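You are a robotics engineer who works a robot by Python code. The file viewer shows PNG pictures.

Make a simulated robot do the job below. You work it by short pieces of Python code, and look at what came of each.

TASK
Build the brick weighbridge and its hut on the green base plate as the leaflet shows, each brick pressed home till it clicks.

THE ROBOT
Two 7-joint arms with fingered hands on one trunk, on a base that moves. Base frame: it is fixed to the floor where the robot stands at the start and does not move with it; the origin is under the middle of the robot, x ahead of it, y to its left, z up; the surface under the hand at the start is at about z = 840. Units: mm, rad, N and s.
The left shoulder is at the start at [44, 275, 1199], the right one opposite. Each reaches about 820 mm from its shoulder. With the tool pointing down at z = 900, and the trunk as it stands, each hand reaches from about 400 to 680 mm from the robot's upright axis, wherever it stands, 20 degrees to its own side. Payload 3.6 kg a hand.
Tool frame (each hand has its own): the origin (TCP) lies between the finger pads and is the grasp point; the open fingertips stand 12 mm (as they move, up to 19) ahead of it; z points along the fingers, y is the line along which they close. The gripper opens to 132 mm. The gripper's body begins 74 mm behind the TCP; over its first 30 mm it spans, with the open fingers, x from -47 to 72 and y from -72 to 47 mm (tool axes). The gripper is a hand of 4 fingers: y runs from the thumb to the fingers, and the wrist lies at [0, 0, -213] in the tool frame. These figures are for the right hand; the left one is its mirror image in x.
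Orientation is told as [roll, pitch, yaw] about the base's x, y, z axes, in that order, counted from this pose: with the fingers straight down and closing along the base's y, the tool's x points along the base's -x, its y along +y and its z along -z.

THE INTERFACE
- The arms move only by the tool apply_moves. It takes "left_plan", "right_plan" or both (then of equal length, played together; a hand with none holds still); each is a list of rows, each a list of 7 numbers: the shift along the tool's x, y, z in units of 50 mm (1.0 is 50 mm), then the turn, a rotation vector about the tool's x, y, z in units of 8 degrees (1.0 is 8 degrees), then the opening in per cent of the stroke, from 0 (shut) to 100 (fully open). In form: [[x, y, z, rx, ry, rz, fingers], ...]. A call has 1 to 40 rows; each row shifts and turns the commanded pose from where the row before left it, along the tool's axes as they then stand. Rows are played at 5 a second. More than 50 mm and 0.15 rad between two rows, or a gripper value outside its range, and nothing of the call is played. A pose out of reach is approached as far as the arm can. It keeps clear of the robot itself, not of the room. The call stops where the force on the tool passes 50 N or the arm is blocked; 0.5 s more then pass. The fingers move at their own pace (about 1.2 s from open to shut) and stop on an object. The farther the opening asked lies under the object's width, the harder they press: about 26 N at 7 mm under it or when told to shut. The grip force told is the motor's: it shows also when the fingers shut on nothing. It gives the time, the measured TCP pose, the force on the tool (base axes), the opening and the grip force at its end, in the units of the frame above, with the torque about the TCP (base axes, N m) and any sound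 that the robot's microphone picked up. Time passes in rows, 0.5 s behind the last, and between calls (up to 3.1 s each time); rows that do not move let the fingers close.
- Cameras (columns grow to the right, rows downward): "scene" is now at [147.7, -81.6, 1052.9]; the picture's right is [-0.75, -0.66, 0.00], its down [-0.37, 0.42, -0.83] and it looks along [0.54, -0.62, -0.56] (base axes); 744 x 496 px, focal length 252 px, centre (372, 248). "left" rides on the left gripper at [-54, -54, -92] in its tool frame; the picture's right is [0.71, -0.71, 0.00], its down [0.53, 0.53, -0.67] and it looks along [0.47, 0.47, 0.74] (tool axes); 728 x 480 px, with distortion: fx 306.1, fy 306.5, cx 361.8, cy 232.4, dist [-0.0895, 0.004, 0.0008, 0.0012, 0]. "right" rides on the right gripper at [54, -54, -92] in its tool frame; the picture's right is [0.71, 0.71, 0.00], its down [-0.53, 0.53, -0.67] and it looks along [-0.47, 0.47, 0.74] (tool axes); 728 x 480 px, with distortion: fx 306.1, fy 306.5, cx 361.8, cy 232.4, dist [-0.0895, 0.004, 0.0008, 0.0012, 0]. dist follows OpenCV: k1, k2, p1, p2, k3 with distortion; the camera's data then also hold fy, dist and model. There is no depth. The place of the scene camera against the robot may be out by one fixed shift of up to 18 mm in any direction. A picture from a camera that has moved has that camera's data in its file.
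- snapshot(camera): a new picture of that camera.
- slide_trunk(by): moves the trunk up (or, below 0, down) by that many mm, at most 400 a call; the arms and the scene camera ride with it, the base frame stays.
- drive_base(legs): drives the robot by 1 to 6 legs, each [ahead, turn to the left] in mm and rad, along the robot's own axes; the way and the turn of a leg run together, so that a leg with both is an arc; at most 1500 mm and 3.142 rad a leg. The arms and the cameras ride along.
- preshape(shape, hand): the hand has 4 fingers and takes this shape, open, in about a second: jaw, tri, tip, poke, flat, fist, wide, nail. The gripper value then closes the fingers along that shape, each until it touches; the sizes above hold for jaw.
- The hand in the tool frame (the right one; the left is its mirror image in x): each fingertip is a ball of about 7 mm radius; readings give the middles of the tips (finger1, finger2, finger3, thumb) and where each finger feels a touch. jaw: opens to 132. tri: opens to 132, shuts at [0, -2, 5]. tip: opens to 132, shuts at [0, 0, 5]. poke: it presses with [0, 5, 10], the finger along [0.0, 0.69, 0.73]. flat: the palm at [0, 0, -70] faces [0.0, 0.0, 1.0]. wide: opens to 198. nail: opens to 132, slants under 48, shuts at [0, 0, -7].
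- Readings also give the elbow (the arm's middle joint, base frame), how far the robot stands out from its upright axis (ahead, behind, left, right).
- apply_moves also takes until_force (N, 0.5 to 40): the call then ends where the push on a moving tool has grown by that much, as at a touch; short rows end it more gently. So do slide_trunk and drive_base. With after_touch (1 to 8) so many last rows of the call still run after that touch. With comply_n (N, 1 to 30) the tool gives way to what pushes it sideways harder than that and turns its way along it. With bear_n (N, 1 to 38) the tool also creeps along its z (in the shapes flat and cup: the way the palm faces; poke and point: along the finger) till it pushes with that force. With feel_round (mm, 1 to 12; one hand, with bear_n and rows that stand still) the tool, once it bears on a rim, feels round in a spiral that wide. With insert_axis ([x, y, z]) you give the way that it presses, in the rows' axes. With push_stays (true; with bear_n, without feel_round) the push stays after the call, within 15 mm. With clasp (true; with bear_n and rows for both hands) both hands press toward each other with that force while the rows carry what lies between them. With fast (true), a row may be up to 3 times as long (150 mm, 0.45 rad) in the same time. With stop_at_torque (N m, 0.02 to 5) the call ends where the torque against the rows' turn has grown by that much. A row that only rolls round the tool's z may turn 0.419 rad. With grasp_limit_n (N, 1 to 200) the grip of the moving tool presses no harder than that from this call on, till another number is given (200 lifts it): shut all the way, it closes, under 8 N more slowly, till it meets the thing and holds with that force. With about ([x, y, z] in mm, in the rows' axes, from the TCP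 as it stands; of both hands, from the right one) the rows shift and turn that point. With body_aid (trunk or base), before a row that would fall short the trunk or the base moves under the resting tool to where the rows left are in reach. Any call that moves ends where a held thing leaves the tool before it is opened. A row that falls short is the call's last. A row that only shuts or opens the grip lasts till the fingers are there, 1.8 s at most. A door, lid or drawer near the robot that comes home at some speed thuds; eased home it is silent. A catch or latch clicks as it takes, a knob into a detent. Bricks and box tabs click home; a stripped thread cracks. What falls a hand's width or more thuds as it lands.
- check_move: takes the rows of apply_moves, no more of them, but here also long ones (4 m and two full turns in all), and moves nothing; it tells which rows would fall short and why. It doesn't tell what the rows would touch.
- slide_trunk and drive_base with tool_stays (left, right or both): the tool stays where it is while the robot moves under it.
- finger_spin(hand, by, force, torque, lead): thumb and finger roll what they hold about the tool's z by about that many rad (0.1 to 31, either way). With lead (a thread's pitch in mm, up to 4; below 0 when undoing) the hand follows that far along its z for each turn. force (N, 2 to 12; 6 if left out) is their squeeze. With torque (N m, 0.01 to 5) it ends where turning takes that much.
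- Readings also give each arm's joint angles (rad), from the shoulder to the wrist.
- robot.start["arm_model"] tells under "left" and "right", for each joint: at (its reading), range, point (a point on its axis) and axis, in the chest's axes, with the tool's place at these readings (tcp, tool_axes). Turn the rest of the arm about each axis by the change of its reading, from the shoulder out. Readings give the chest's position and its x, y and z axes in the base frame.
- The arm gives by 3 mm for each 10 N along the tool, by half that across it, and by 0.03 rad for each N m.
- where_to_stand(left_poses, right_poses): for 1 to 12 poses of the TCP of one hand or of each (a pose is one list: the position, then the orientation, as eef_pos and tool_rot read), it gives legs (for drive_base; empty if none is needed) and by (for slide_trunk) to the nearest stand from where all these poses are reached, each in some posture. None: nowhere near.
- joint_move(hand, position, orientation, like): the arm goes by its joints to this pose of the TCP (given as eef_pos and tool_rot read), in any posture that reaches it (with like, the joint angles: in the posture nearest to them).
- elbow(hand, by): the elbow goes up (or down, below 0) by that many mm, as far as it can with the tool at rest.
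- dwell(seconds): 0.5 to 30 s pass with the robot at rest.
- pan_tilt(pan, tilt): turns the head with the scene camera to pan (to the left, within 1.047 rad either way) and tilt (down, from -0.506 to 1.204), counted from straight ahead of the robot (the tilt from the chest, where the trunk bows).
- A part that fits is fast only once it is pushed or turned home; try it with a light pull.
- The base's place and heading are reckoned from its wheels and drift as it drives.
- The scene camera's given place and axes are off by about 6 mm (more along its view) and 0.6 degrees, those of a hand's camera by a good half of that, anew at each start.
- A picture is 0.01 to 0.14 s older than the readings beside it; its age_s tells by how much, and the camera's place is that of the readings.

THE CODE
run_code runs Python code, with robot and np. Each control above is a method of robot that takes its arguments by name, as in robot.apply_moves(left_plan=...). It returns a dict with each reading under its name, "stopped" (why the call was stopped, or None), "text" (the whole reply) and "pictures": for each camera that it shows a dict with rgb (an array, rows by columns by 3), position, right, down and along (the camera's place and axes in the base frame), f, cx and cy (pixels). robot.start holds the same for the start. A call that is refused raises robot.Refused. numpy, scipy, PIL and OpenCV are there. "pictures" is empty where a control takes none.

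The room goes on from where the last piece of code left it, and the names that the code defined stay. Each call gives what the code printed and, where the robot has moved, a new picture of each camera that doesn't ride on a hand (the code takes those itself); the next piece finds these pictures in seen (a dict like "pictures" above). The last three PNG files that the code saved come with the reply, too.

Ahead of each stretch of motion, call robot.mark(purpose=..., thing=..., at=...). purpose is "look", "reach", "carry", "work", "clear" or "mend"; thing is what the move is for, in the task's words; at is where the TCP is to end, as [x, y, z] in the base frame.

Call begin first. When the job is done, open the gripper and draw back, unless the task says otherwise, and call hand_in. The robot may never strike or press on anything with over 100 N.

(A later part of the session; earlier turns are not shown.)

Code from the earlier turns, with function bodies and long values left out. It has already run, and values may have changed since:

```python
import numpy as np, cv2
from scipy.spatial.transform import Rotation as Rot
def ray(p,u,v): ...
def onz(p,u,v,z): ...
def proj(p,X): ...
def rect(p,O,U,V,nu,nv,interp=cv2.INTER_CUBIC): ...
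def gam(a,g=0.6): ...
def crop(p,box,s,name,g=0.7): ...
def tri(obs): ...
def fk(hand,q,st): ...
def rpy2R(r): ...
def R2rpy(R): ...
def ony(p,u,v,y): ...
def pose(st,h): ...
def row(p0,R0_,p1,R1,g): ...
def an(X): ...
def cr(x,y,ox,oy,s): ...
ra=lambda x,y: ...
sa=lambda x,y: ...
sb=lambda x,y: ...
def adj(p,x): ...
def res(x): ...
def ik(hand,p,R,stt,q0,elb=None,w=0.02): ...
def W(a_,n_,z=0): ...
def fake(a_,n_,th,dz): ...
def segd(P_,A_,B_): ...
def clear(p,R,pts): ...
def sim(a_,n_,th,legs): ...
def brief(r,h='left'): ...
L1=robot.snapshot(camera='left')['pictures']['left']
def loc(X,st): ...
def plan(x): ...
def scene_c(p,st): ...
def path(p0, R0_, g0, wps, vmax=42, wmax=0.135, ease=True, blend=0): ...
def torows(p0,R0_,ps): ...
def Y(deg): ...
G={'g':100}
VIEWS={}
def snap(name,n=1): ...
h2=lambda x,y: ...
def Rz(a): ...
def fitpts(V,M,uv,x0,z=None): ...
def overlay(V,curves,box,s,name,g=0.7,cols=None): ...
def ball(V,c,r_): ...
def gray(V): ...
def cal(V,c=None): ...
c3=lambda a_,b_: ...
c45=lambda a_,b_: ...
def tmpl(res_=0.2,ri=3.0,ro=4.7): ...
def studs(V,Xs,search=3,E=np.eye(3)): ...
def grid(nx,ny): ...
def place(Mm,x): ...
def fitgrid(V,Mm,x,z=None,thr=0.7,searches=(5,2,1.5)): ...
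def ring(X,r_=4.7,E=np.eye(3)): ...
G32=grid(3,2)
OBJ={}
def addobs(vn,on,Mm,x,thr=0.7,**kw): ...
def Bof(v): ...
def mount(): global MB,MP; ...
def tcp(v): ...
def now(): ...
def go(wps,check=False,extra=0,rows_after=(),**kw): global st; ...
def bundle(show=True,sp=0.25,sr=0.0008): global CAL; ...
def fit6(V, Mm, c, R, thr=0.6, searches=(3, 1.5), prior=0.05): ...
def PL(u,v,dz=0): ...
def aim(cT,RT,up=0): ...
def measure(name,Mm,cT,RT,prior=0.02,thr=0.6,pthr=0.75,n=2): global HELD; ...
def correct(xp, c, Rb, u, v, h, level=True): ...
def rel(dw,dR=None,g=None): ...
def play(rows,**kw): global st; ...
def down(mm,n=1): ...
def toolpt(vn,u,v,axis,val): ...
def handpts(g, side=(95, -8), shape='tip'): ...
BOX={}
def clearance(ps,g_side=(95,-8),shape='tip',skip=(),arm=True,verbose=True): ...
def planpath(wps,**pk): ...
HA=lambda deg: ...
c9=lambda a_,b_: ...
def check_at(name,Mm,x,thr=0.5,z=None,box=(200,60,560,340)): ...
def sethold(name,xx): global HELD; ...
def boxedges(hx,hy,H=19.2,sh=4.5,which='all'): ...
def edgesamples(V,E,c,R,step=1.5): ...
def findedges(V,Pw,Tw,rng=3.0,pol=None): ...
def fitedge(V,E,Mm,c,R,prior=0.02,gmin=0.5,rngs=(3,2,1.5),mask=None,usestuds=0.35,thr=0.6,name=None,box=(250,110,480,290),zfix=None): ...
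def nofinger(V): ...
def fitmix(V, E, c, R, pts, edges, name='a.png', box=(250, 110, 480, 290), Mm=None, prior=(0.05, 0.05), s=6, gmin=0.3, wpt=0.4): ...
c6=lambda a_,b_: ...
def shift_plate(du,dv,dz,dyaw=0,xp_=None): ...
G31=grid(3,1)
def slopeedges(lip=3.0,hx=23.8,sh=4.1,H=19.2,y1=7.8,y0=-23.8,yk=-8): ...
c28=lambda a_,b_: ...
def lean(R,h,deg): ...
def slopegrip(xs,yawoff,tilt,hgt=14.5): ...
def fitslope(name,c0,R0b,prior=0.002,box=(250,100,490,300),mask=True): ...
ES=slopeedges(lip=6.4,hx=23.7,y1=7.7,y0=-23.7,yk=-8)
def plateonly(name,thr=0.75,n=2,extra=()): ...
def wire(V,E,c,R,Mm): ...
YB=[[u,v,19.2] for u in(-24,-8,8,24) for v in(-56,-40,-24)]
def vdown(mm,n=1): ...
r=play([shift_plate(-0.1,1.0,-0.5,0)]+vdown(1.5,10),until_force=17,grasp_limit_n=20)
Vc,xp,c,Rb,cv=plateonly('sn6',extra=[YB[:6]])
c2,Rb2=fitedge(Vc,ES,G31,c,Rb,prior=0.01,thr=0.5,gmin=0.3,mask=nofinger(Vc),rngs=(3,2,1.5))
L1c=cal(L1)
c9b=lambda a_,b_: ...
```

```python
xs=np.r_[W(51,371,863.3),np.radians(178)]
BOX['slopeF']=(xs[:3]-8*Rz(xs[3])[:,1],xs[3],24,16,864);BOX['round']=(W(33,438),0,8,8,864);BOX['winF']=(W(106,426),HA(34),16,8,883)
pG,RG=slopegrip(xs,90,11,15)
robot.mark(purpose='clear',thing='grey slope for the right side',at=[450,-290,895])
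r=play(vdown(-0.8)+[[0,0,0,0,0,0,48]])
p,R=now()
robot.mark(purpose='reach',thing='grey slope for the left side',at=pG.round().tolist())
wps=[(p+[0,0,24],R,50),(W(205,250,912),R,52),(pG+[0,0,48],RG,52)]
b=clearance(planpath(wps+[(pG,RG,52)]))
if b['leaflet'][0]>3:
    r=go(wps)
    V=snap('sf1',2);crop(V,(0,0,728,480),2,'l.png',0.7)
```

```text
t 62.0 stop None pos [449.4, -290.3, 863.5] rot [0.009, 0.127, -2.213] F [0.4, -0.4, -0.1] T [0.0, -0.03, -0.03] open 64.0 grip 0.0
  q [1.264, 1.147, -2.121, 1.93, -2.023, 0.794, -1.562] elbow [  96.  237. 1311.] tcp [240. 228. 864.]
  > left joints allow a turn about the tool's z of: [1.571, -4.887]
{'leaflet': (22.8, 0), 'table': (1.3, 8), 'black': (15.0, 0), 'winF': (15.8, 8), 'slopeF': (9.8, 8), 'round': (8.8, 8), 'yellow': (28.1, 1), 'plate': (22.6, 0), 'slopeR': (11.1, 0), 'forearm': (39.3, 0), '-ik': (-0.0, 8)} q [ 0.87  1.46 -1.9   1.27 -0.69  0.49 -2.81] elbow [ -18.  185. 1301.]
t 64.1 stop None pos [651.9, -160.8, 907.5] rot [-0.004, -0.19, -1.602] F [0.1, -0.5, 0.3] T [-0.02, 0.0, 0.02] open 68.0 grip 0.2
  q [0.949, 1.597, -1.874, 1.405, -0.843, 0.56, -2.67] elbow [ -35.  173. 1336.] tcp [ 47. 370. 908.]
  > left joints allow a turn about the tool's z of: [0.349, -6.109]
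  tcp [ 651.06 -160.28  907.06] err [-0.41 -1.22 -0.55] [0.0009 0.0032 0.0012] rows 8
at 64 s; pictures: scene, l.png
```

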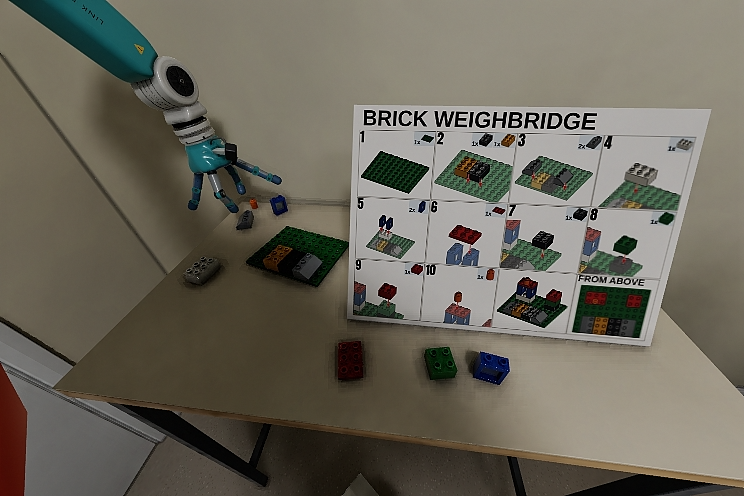

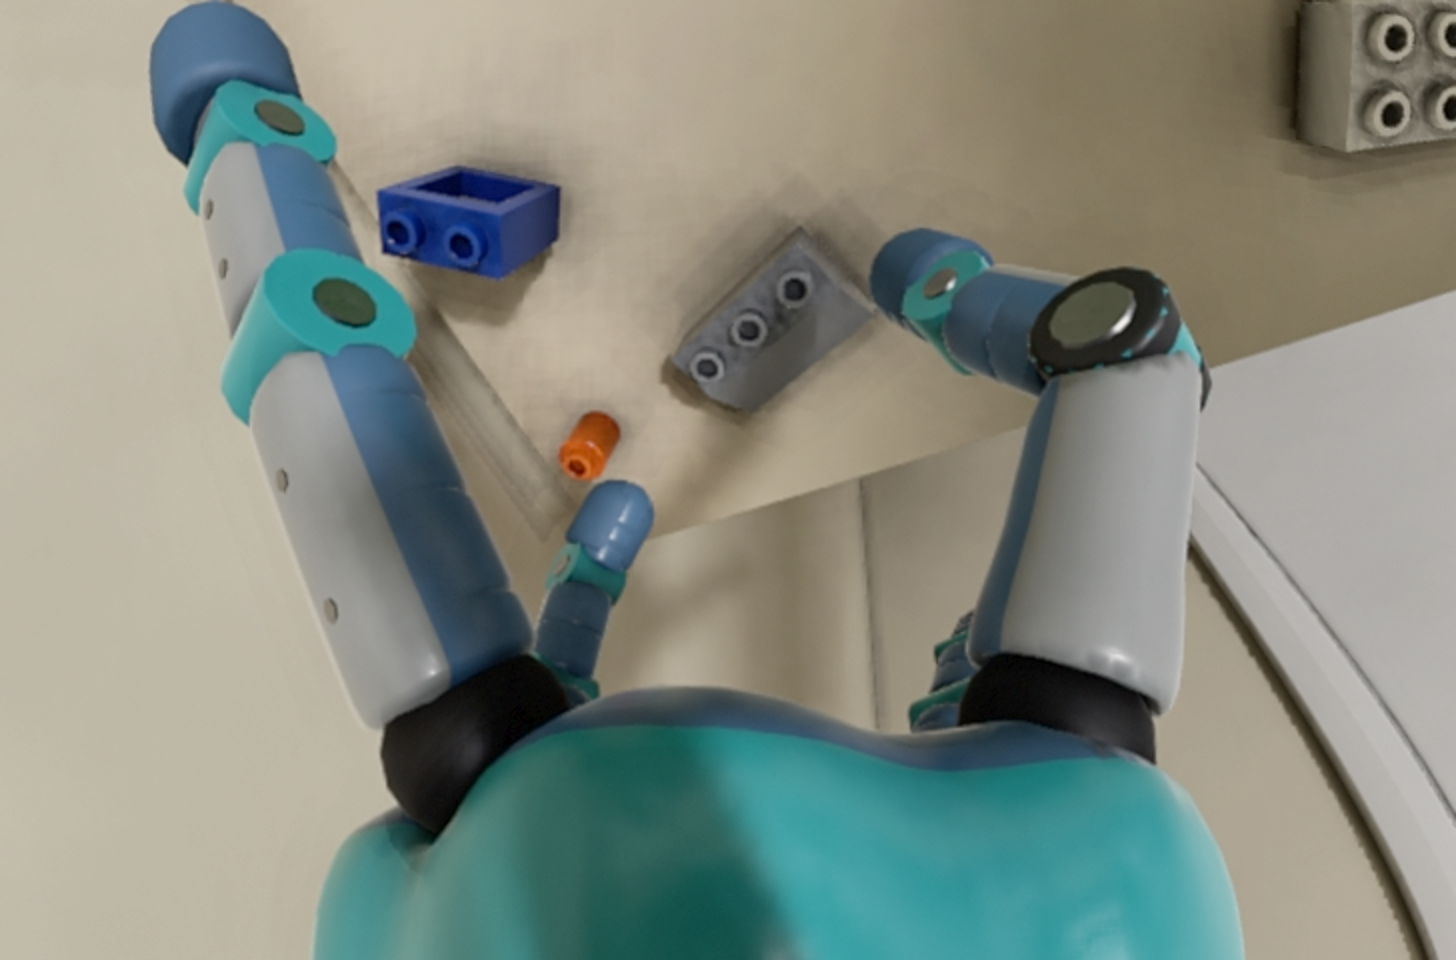

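```python
Vc=cal(V)
xs1,e=fitpts(Vc,G31,np.array([h2(*q) for q in [(707,368),(749,329),(795,289)]]),xs,z=863.3);print(xs1,e)
xs1,uv,ok,e=fitgrid(Vc,G31,xs1,z=863.3,thr=0.5,searches=(2,));print(xs1,np.degrees(xs1[3]),ok,e)
c,Rb=fitedge(Vc,ES,G31,xs1[:3],Rz(xs1[3]),prior=0.0003,thr=0.5,name='a.png',box=(270,90,460,250),gmin=0.3,zfix=863.3,rngs=(1.5,1.5));print(c,an(c),Rot.from_matrix(Rb).as_euler('xyz',degrees=True))
G21=grid(2,1)
xw,e=fitpts(Vc,G21,np.array([h2(*q) for q in [(399,232),(462,247)]]),np.r_[W(106,426,882.5),HA(34)+np.pi]);print('win',xw,an(xw[:3]),np.degrees(xw[3]),e)
EW=boxedges(15.7,7.7,H=38.4,sh=4.1)
cw,Rw=fitedge(Vc,EW,G21,xw[:3],Rz(xw[3]),prior=0.0003,thr=0.4,name='b.png',box=(170,65,300,160),gmin=0.3);print(cw,an(cw),Rot.from_matrix(Rw).as_euler('xyz',degrees=True))
XR=onz(Vc,*h2(577,466),863.3);print('round',XR,an(XR),'base',an(onz(Vc,*h2(600,430),840)))
xwh,e=fitpts(Vc,np.array([[16,-8,0],[16,8,0],[0,-8,0],[0,8,0]],float),np.array([h2(*q) for q in [(1393,37),(1390,114),(1455,33),(1450,110)]]),np.r_[W(52,201,863.3),HA(11)],z=863.3);print('white',xwh,an(xwh[:3]),np.degrees(xwh[3]),e)
print('edge/wall',[an(onz(Vc,*h2(*q),840)) for q in [(575,490),(420,290),(545,540),(412,355)]])
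```

```text
[ 651.93675382 -164.95737024  863.29945742    3.12741543] 0.4008510667821952
[ 652.14892979 -164.83507359  863.29920729    3.12522572] 179.06224386868834 [ True  True  True] [0.25198113 0.03508853 0.17297618]
  edges {0: (6, -0.06), 1: (30, 0.18), 2: (12, 0.1), 3: (30, -0.14), 5: (8, -0.6), 6: (12, -0.21), 7: (3, 0.9), 8: (12, -0.07), 9: (6, 0.51), 10: (11, 0.35), 11: (9, -0.27)}
[ 652.38361469 -164.93802696  863.21110333] [ 51. 372. 863.] [  0.00021232  -0.00175067 179.0799772 ]
win [ 683.83202799 -235.77895572  880.2192389     2.11165047] [106. 427. 880.] 120.98865976126034 1.7053025658242404e-13
  edges {0: (19, 0.22), 1: (19, -0.07), 2: (22, 0.06), 3: (9, 0.16), 5: (24, 0.03), 6: (19, 0.14), 9: (8, -0.26), 10: (9, 0.03), 11: (24, -0.15)}
[ 683.98057019 -236.06080416  880.0490101 ] [106. 427. 880.] [  0.00285243  -0.00005352 122.43544146]
round [ 722.48768752 -170.58731475  863.3       ] [ 31. 440. 863.] base [ 30. 440. 840.]
white [ 495.4106907  -106.84807993  863.30405567   -0.53381865] [ 53. 205. 863.] -30.585555914458546 1.2004618560142717
edge/wall [array([ 11., 463., 840.]), array([ 97., 469., 840.]), array([ -5., 489., 840.]), array([ 80., 488., 840.])]
at 64 s; pictures: a.png, b.png
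```

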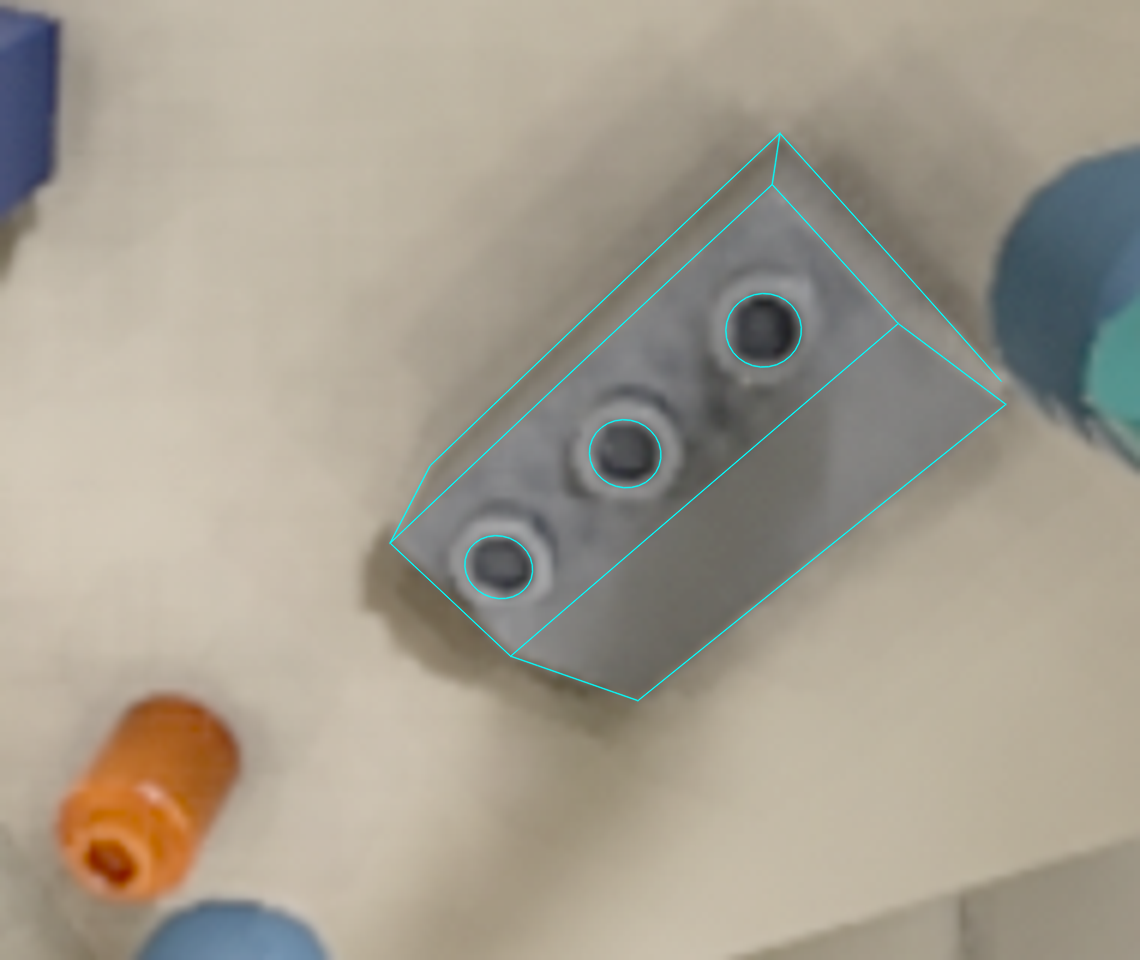

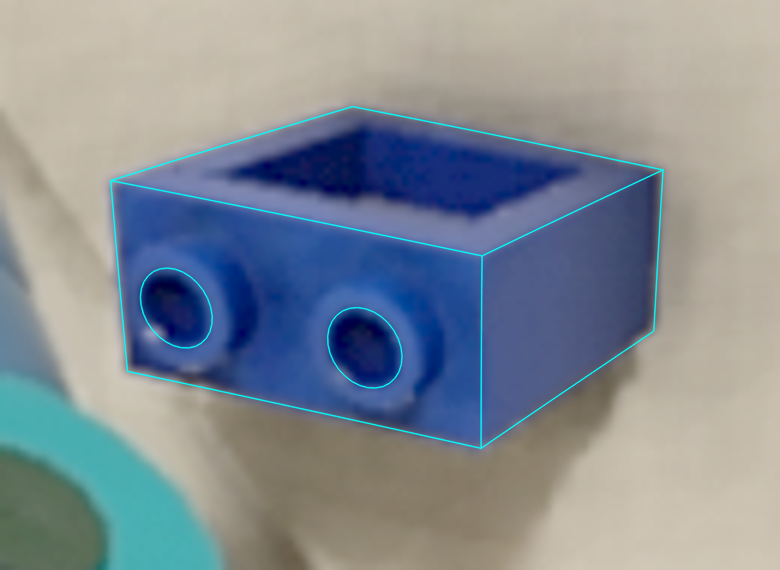

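```python
XW=np.r_[cw[:2]+[0.5,-0.5],882.5,np.radians(122.4)];XWH=xwh.copy()
BOX['winF']=(XW[:2],XW[3],16,8,883);BOX['round']=(XR[:2],0,8,8,864);BOX['white']=(xwh[:2],xwh[3],24,16,864)
xs=np.r_[c[:2],863.3,np.radians(179.08)]
BOX['slopeF']=(xs[:3]-8*Rz(xs[3])[:,1],xs[3],24,16,864)
pG,RG=slopegrip(xs,90,11,15)
wps=[(pG,RG,52,18)];clearance(planpath(wps),(96,-9));clearance(planpath(wps)[-1:],(75,4));r=go(wps)
c,Rb=fitslope('sf2',xs[:3],Rz(xs[3]),prior=0.0003)
```

```text
{'table': (2.1, 3), 'winF': (16.2, 3), 'slopeF': (9.6, 2), 'round': (9.6, 3), '-ik': (-0.0, 3)} q [ 0.83  1.47 -1.83  1.27 -0.74  0.5  -2.75] elbow [ -22.  183. 1298.]
{'table': (-6.6, 0), 'winF': (9.3, 0), 'slopeF': (9.8, 0), 'round': (9.6, 0), 'plate': (42.9, 0), '-ik': (-0.0, 0)} q [ 0.83  1.47 -1.84  1.27 -0.74  0.5  -2.76] elbow [ -22.  183. 1299.]
t 65.4 stop None pos [653.3, -158.6, 859.4] rot [0.002, -0.193, -1.59] F [-0.1, -0.2, 0.1] T [-0.01, 0.0, -0.01] open 68.0 grip 0.0
  q [0.836, 1.47, -1.855, 1.276, -0.73, 0.489, -2.763] elbow [ -20.  185. 1301.] tcp [ 44. 371. 859.]
  > left joints allow a turn about the tool's z of: [0.349, -6.283]
  tcp [ 652.38 -159.6   859.76] err [-0.1  -0.55  0.15] [ 0.001  -0.004   0.0003] rows 4
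  edges {0: (19, 0.19), 1: (30, 0.12), 3: (30, -0.23), 5: (8, 0.49), 6: (11, -0.24), 7: (10, 0.11), 8: (17, -0.37), 9: (8, 0.61), 10: (11, -0.14), 11: (7, -0.22)}
slope [ 653.45 -165.42  863.64] [ -0.     0.   179.01] in tool [-6.43  1.18 -2.7 ] studs only [-6.13  1.29 -1.99] 3 pinch [ 1.15 -4.91 -8.49]
at 65 s; pictures: scene, a.png
```

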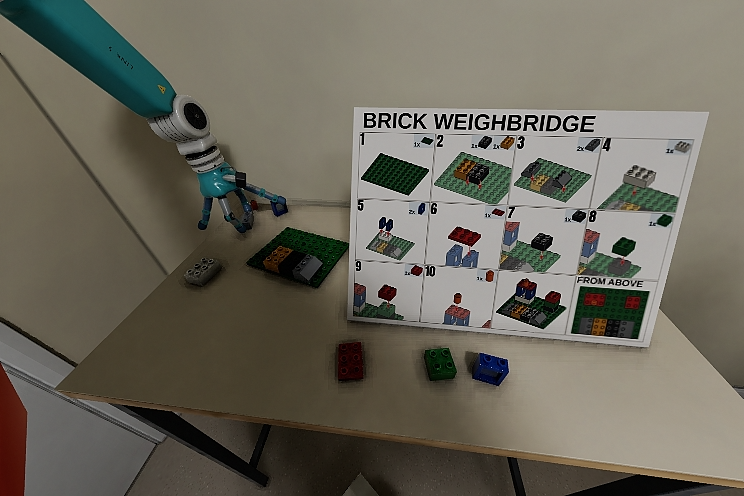

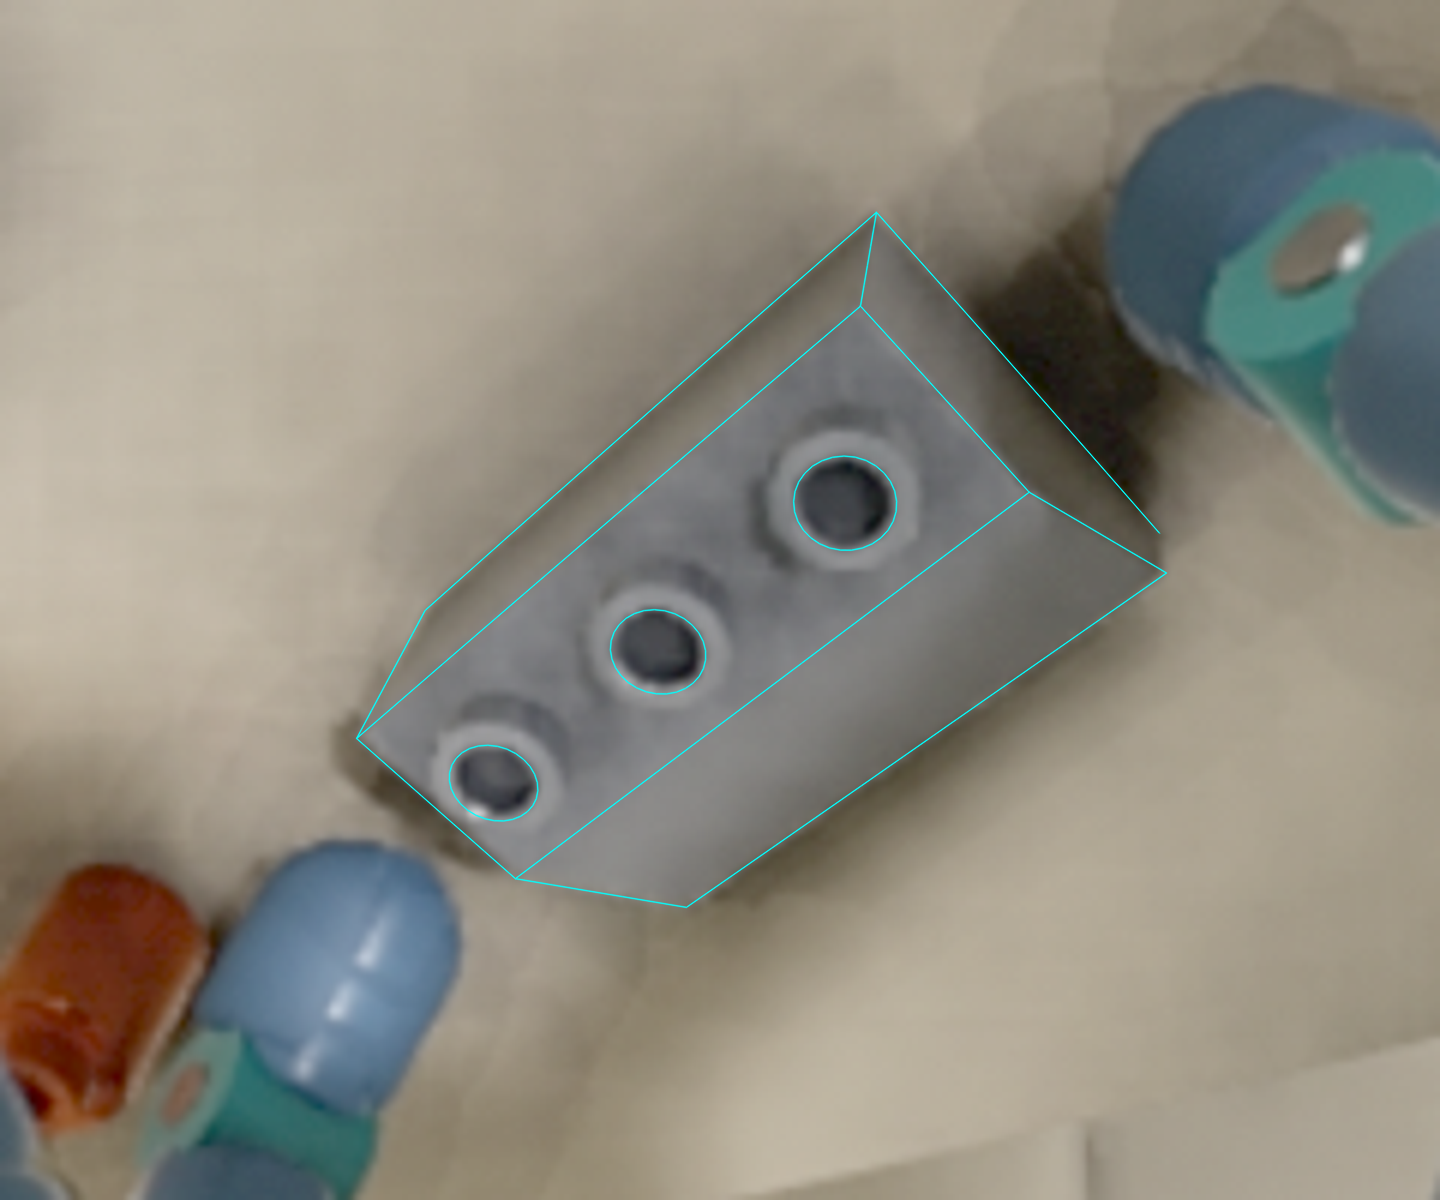

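```python
r=play([[0,0,0,0,0,0,26]],grasp_limit_n=20);print(r['left_fingertips'])
c,Rb=fitslope('sf3',c,Rb,prior=0.0003);p,R=tcp(VIEWS['sf3'])
HELD=[R.T@(c-p),R.T@Rb]
RT=Rz(OBJ['plate'][3]-np.pi/2)
pT,RtT=aim(PL(-44,-40,19.2),RT,10.5);print(an(pT),np.degrees(R2rpy(RtT)))
wps=[(p+[0,0,36],R,26),(pT+[0,0,22],RtT,26),(pT,RtT,26,16)]
b=clearance(planpath(wps),(78,2),skip=('slopeF',));clearance([(*aim(PL(-40,-40,19.2),RT),26)],(75,4),skip=('slopeF',))
if 40<r['left_opening']<50:
    robot.mark(purpose='carry',thing='grey slope for the left side',at=aim(PL(-40,-40,19.2),RT)[0].round().tolist())
    r=go(wps);print(r['left_fingertips'])
    Vc,xp,c,Rb,cv=plateonly('sf4',extra=[YB[:6]])
    overlay(Vc,cv+wire(Vc,ES,c,Rb,G31),(100,0,640,380),2.8,'b.png',0.6)
```

```text
t 66.7 stop None pos [651.7, -157.3, 860.5] rot [0.003, -0.191, -1.59] F [-0.5, 0.4, 0.4] T [0.04, 0.03, 0.01] open 45.4 grip 20.2
  q [0.836, 1.471, -1.854, 1.274, -0.73, 0.49, -2.765] elbow [ -21.  183. 1304.] tcp [ 44. 369. 860.]
  > left_mean force: [0.06, 0.26, -0.1]
  > left_touch: [-, [0.5, 24.2, 4.3], -, [0.1, -23.6, 4.2]]
  > left joints allow a turn about the tool's z of: [0.349, -6.283]
[[-87.1, 0.7, -2.0], [0.6, 27.0, 2.8], [85.8, -0.6, -0.1], [0.1, -27.2, 4.3]]
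  edges {0: (22, 0.18), 1: (30, -0.02), 2: (5, 0.38), 3: (26, -0.04), 5: (2, 0.16), 7: (2, 0.77), 8: (2, -0.99), 9: (2, 0.16), 10: (8, -0.32), 11: (7, -0.01)}
slope [ 652.48 -164.68  866.72] [ -0.01   0.01 179.5 ] in tool [-7.13  0.4  -3.42] studs only [-6.78  0.67 -2.66] 3 pinch [ 0.33 -5.46 -9.33]
[148. 253. 876.] [   0.19389905  -10.98394052 -126.78929873]
{'table': (11.0, 7), 'black': (10.7, 7), 'winF': (16.2, 0), 'round': (33.8, 0), 'white': (38.9, 7), 'yellow': (9.0, 7), 'plate': (12.8, 7), 'slopeR': (11.4, 7), '-ik': (-0.0, 7)} q [ 1.12  1.5  -2.12  1.83 -1.47  0.36 -2.46] elbow [  -8.  192. 1340.]
{'table': (-0.9, 0), 'black': (-2.4, 0), 'white': (37.8, 0), 'yellow': (5.0, 0), 'plate': (2.3, 0), 'slopeR': (-1.1, 0), '-ik': (-0.0, 0)} q [ 1.18  1.44 -2.23  1.8  -1.44  0.29 -2.45] elbow [   8.  202. 1337.]
t 68.8 stop None pos [505.6, -213.4, 873.7] rot [-0.003, -0.193, -2.209] F [-0.6, -0.1, -0.4] T [-0.02, 0.01, 0.01] open 45.4 grip 19.9
  q [1.127, 1.513, -2.121, 1.834, -1.456, 0.37, -2.471] elbow [ -11.  194. 1338.] tcp [148. 252. 874.]
  > left_touch: [-, [0.3, 24.3, 3.7], -, [-0.4, -24.0, 3.1]]
  > left joints allow a turn about the tool's z of: [0.524, -5.76]
  tcp [ 504.4  -212.04  873.33] err [-1.21  1.39 -2.45] [0.0023 0.004  0.001 ] rows 8
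[[-85.1, 0.3, -1.1], [0.6, 27.0, 2.8], [85.8, -0.6, -0.1], [0.1, -27.2, 4.3]]
plate [ 508.13 -278.07  849.23] -126.55 24 0.3 held in plate axes [-44.47 -41.93  28.83] [  0.03  -0.26 -89.79]
at 69 s; pictures: scene, a.png, b.png
```

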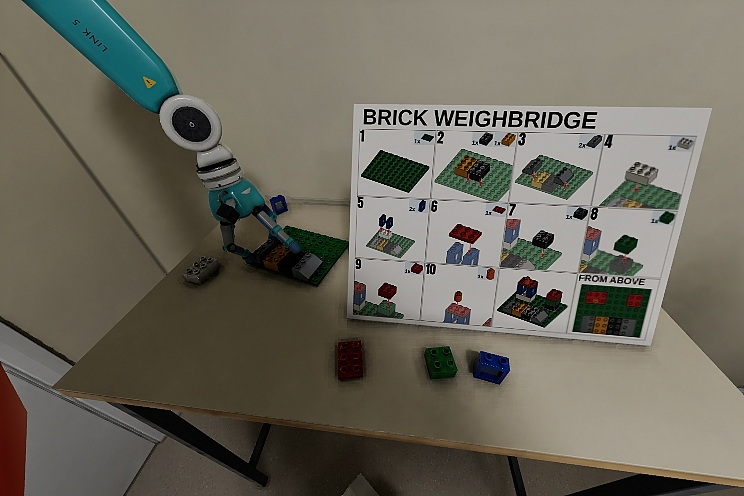

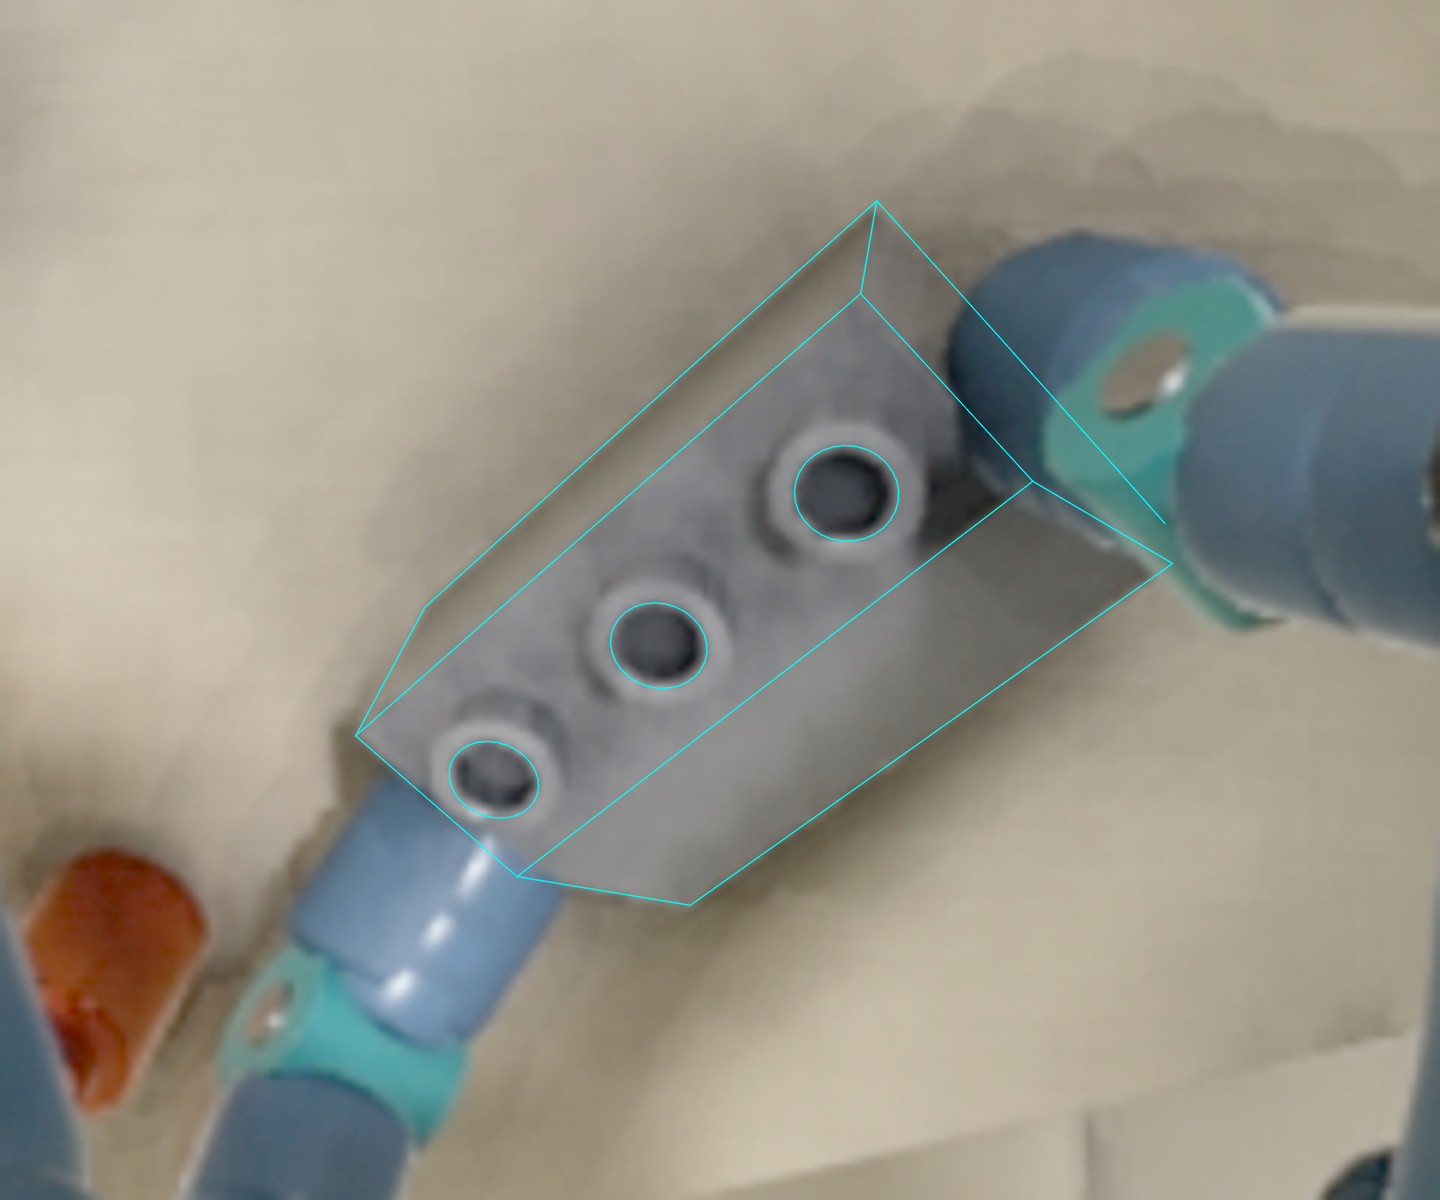

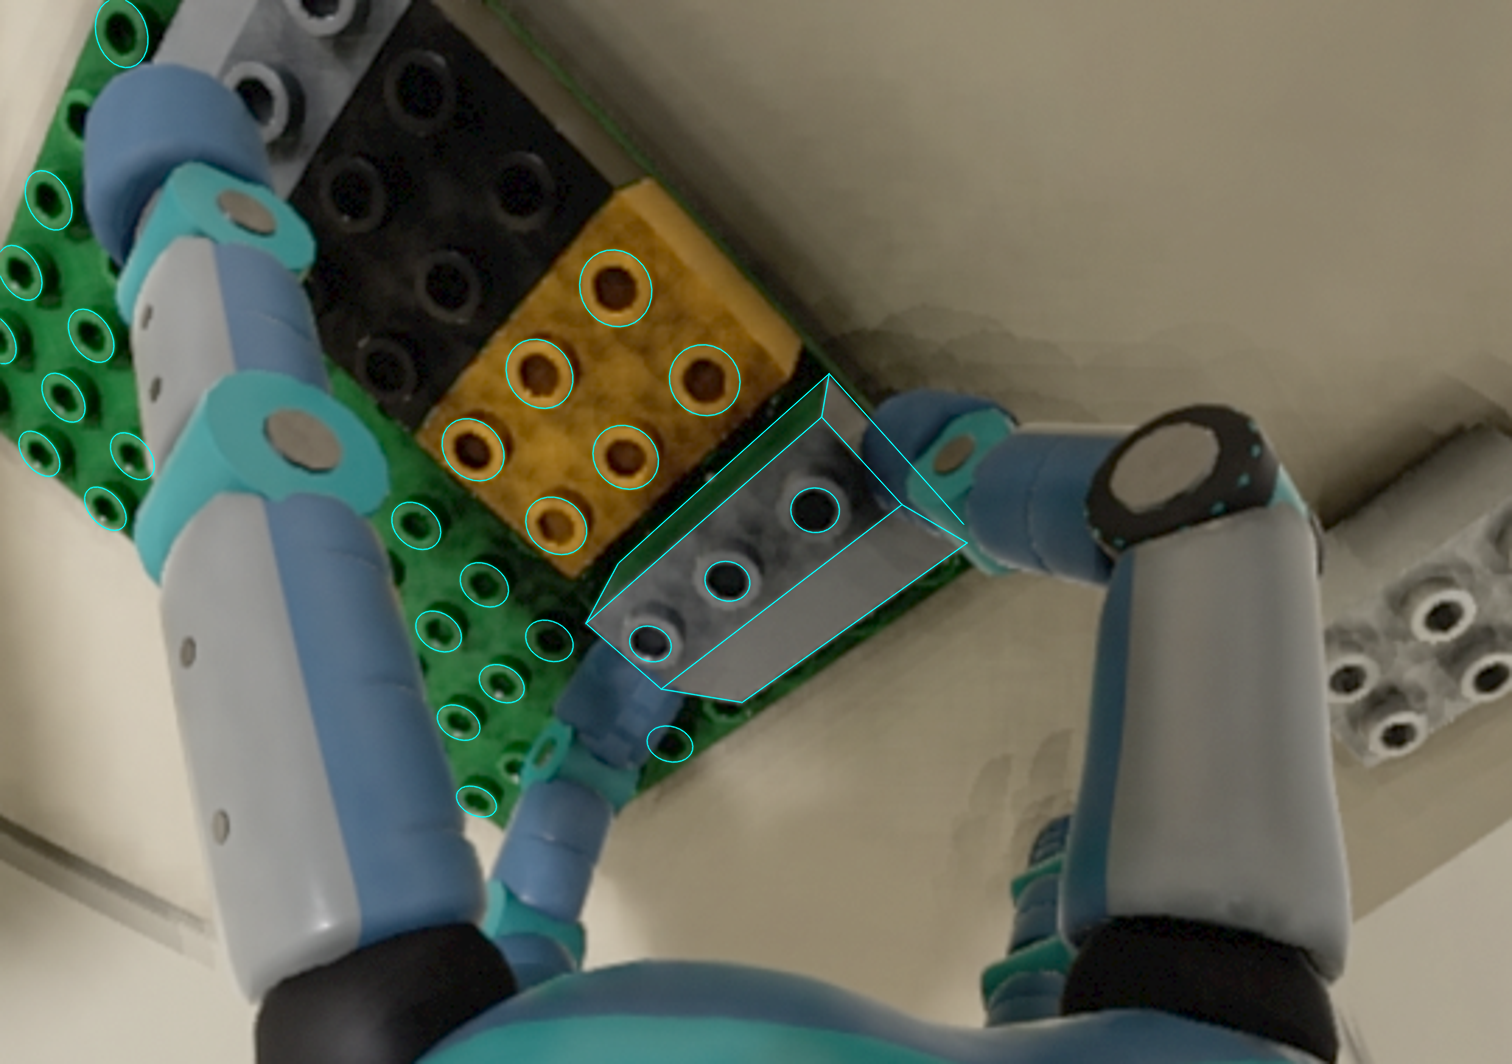

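```python
r=play([shift_plate(4.2,1.9,-3.9,-0.2)]);print(r['left_fingertips'])
Vc,xp,c,Rb,cv=plateonly('sf5',extra=[YB[:6]])
c2,Rb2=fitedge(Vc,ES,G31,c,Rb,prior=0.004,thr=0.5,gmin=0.3,mask=nofinger(Vc),rngs=(1.5,1.5));print((Rz(xp[3]).T@(c2-xp[:3])).round(2),Rot.from_matrix(Rz(xp[3]).T@Rb2).as_euler('xyz',degrees=True).round(2))
overlay(Vc,wire(Vc,ES,c,Rb,G31),(230,80,520,320),5,'a.png',0.6)
```

```text
t 69.4 stop None pos [505.3, -218.2, 869.4] rot [-0.003, -0.193, -2.209] F [-0.2, 0.0, 0.3] T [0.02, 0.01, 0.02] open 45.4 grip 20.1
  q [1.126, 1.494, -2.119, 1.826, -1.466, 0.367, -2.45] elbow [  -9.  195. 1336.] tcp [153. 254. 869.]
  > left_touch: [-, [0.2, 24.0, 4.5], -, [0.4, -23.8, 4.1]]
  > left joints allow a turn about the tool's z of: [0.524, -5.76]
[[-85.1, 0.3, -1.1], [0.6, 27.0, 2.8], [85.8, -0.6, -0.1], [0.1, -27.2, 4.3]]
plate [ 508.7  -279.94  850.4 ] -126.44 27 0.33 held in plate axes [-39.88 -40.19  24.65] [  0.12  -0.32 -89.85]
  edges {0: (30, 0.05), 1: (1, 0.88), 2: (28, 0.11), 3: (30, -0.01), 5: (5, -0.2), 7: (8, 0.07), 8: (5, 0.13), 9: (2, -0.59), 10: (8, -0.07), 11: (6, -0.14)}
[-39.88 -39.64  23.62] [ -1.67  -0.22 -90.04]
at 69 s; pictures: scene, a.png
```

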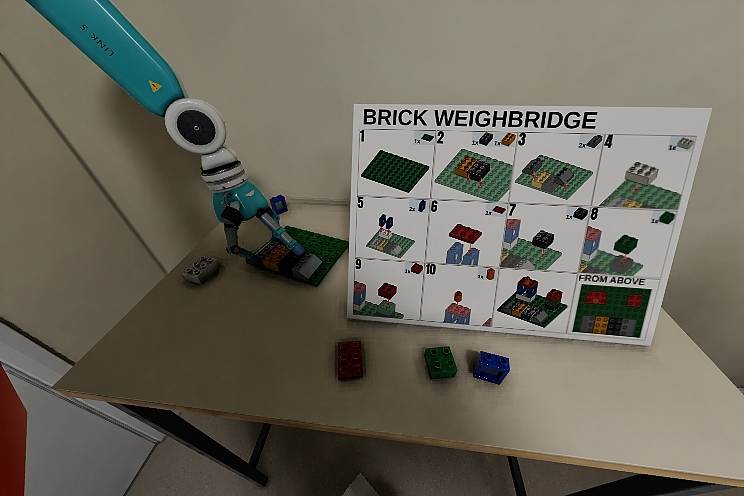

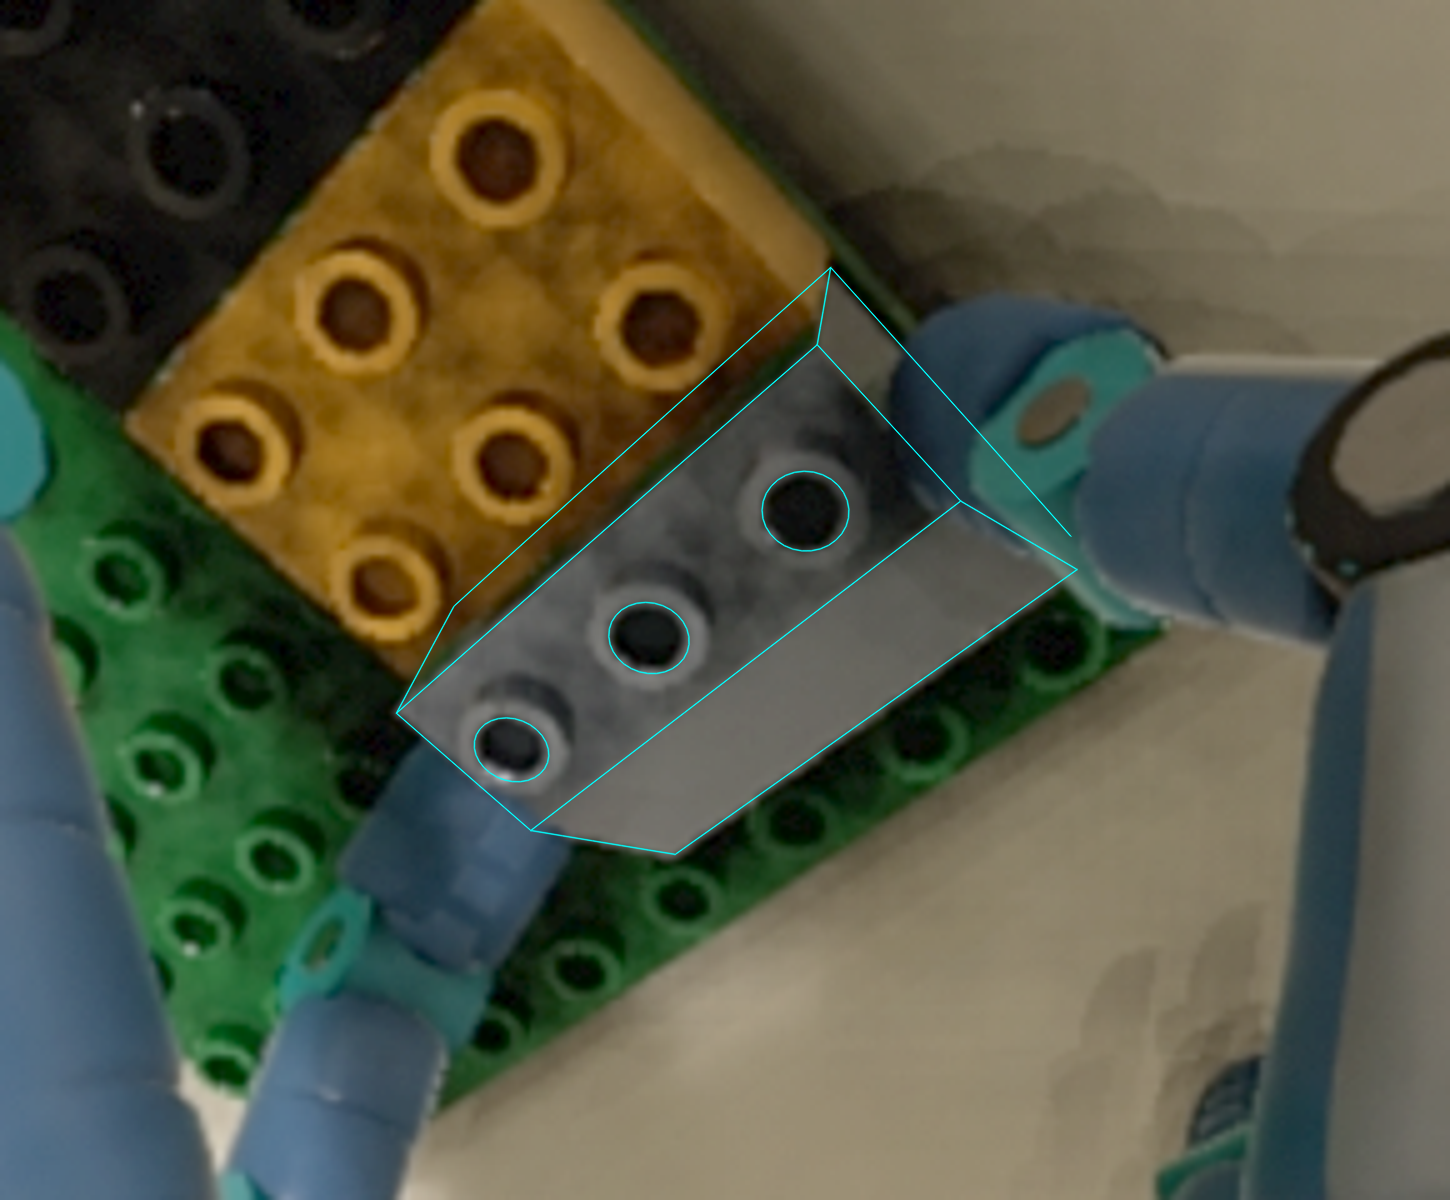

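```python
robot.mark(purpose='work',thing='grey slope for the left side',at=[505,-218,864])
r=play([shift_plate(-0.15,0,-1.0,0)]+vdown(1.5,10),until_force=17);print(r['left_fingertips'])
Vc,xp,c,Rb,cv=plateonly('sf6',extra=[YB[:6]])
overlay(Vc,wire(Vc,ES,xp[:3]+Rz(xp[3])@[-40,-40,19.2],Rz(xp[3]-np.pi/2),G31),(230,80,520,320),5,'a.png',0.6)
```

```text
t 72.1 stop stopped in row 11 (left hand): the force on the tool changed by as much as was asked; the commanded pose now lies on the row's line, as far along as the tool got pos [505.0, -219.4, 864.9] rot [0.006, -0.195, -2.21] F [-0.5, 1.0, 6.0] T [0.01, 0.02, -0.02] open 45.9 grip 19.5
  q [1.11, 1.482, -2.114, 1.812, -1.473, 0.351, -2.445] elbow [  -3.  194. 1330.] tcp [154. 254. 865.]
  > left_touch: [-, [-0.2, 23.8, 3.4], -, [0.1, -23.9, 4.1]]
  > left joints allow a turn about the tool's z of: [0.524, -5.76]
  > heard: click
  > stopped in row 11 (left hand): the force on the tool changed by as much as was asked; the commanded pose now lies on the row's line, as far along as the tool got
[[-85.1, 0.3, -1.1], [-0.1, 27.2, 4.2], [85.8, -0.6, -0.1], [0.1, -27.2, 4.3]]
plate [ 508.83 -280.15  851.13] -126.69 29 0.33 held in plate axes [-39.64 -40.99  19.8 ] [  0.25   0.05 -89.54]
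at 72 s; pictures: scene, a.png
```

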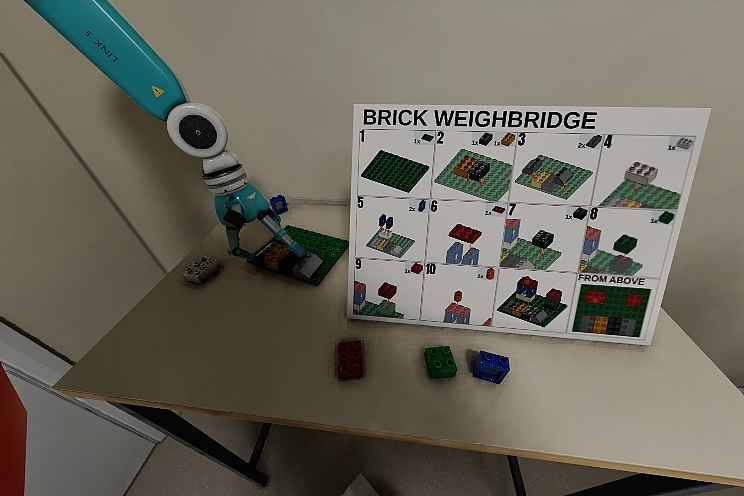

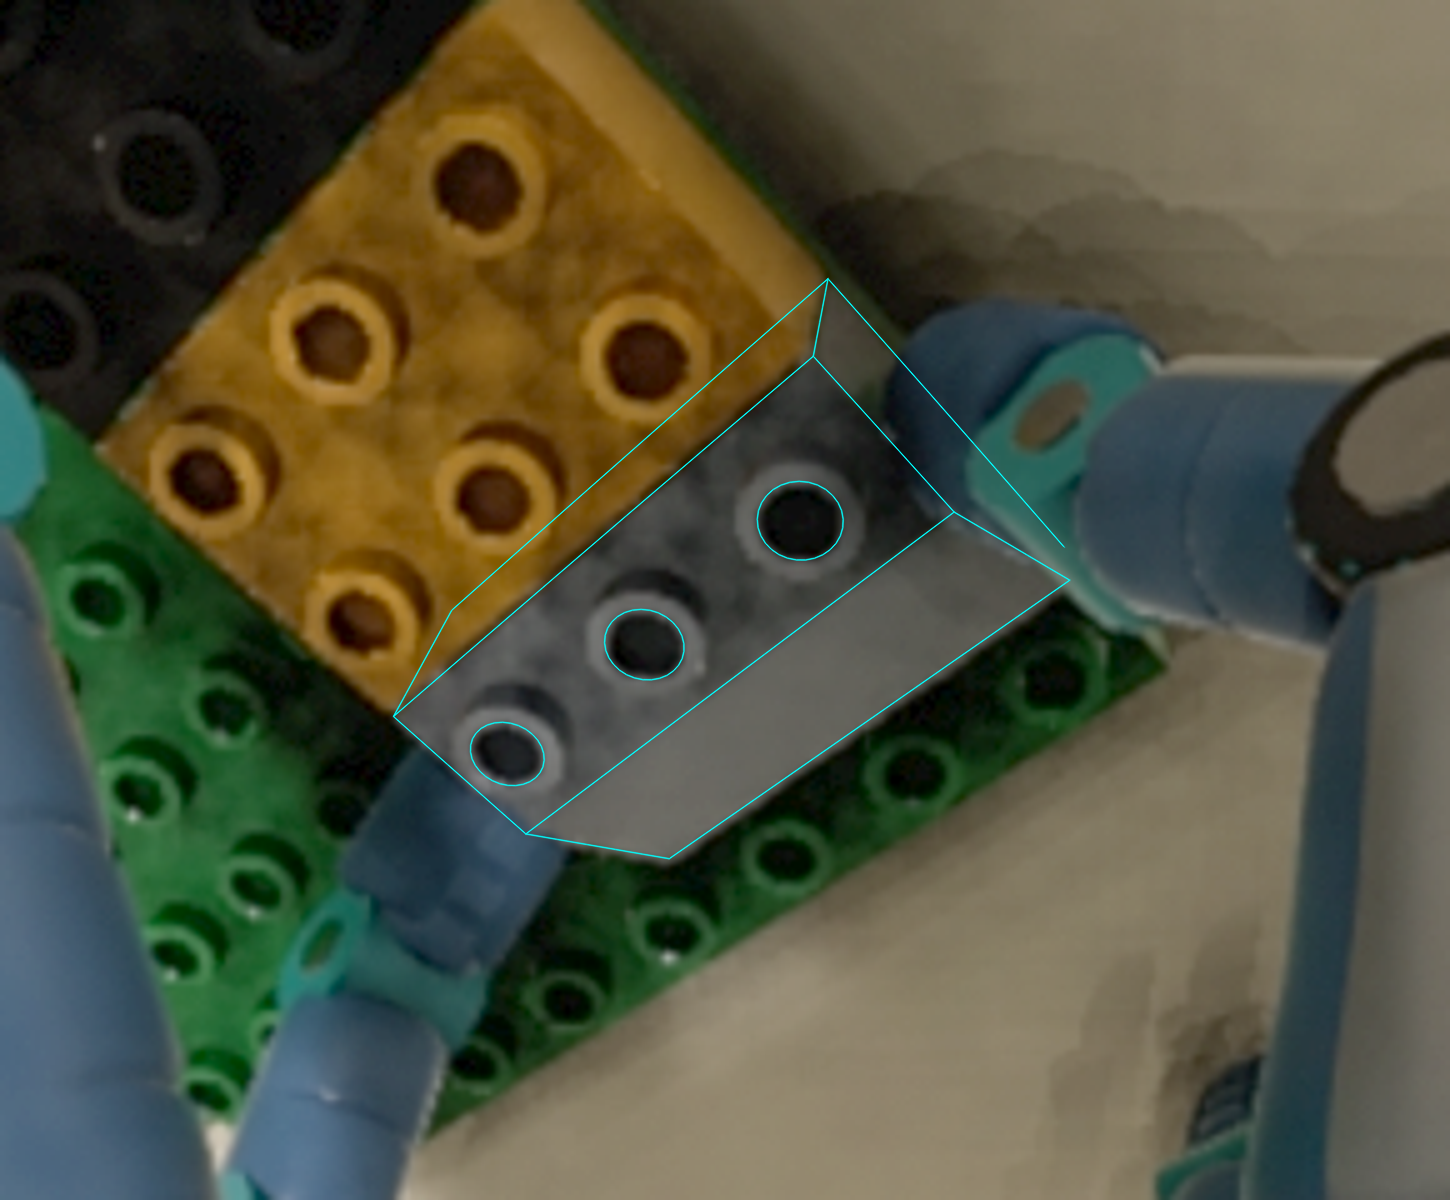

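```python
OBJ['plate']=np.array([508.5,-279.3,850.6,np.radians(-126.55)])
BOX['slopeL']=(PL(-48,-40),OBJ['plate'][3],16,24,870);BOX.pop('slopeF')
robot.mark(purpose='clear',thing='grey slope for the left side',at=[505,-219,895])
r=play(vdown(-1.2)+[[0,0,0,0,0,0,48]])
p,R=now()
RG=Y(np.degrees(XWH[3]));pG=np.r_[XWH[:2],858.2]
robot.mark(purpose='reach',thing='white 2x3 brick',at=pG.round().tolist())
wps=[(p+[0,0,40],Rz(0.1)@R,48),(pG+[0,0,45],RG,42)]
b=clearance(planpath(wps+[(pG,RG,42)]));r=go(wps)
xx=check_at('wh1',G32,XWH,z=863.3,box=(220,40,520,260))
```

```text
t 73.7 stop None pos [504.6, -217.9, 863.5] rot [0.003, -0.195, -2.217] F [-0.8, 0.4, 0.3] T [-0.02, -0.01, 0.0] open 62.9 grip 0.0
  q [1.107, 1.48, -2.112, 1.812, -1.473, 0.353, -2.456] elbow [  -8.  194. 1332.] tcp [153. 253. 864.]
  > left joints allow a turn about the tool's z of: [0.524, -5.76]
{'table': (6.2, 14), 'black': (37.0, 0), 'white': (11.2, 14), 'yellow': (14.2, 0), 'plate': (23.7, 0), 'slopeR': (34.8, 0), 'slopeL': (10.6, 0), '-ik': (-0.0, 14)} q [ 0.96  1.63 -2.11  1.95 -2.08  0.42 -0.32] elbow [ -46.  164. 1340.]
t 77.0 stop None pos [495.2, -108.5, 903.4] rot [0.003, 0.003, -0.529] F [0.9, -0.4, 0.3] T [0.03, -0.03, 0.02] open 55.3 grip 0.1
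  q [1.014, 1.773, -2.065, 2.063, -1.957, 0.524, -0.476] elbow [ -66.  141. 1376.] tcp [ 54. 205. 903.]
  > left joints allow a turn about the tool's z of: [2.618, -3.491]
  tcp [ 496.27 -108.36  904.71] err [ 0.85 -1.51  1.51] [ 0.0053 -0.0005  0.0046] rows 14
brick [ 494.13 -104.45  863.3 ] -29.44 6 [0.31 0.33 0.19 0.26 0.19 0.43] in tool [ 3.72  2.09 41.43] yaw off 0.88
at 77 s; pictures: scene, a.png
```

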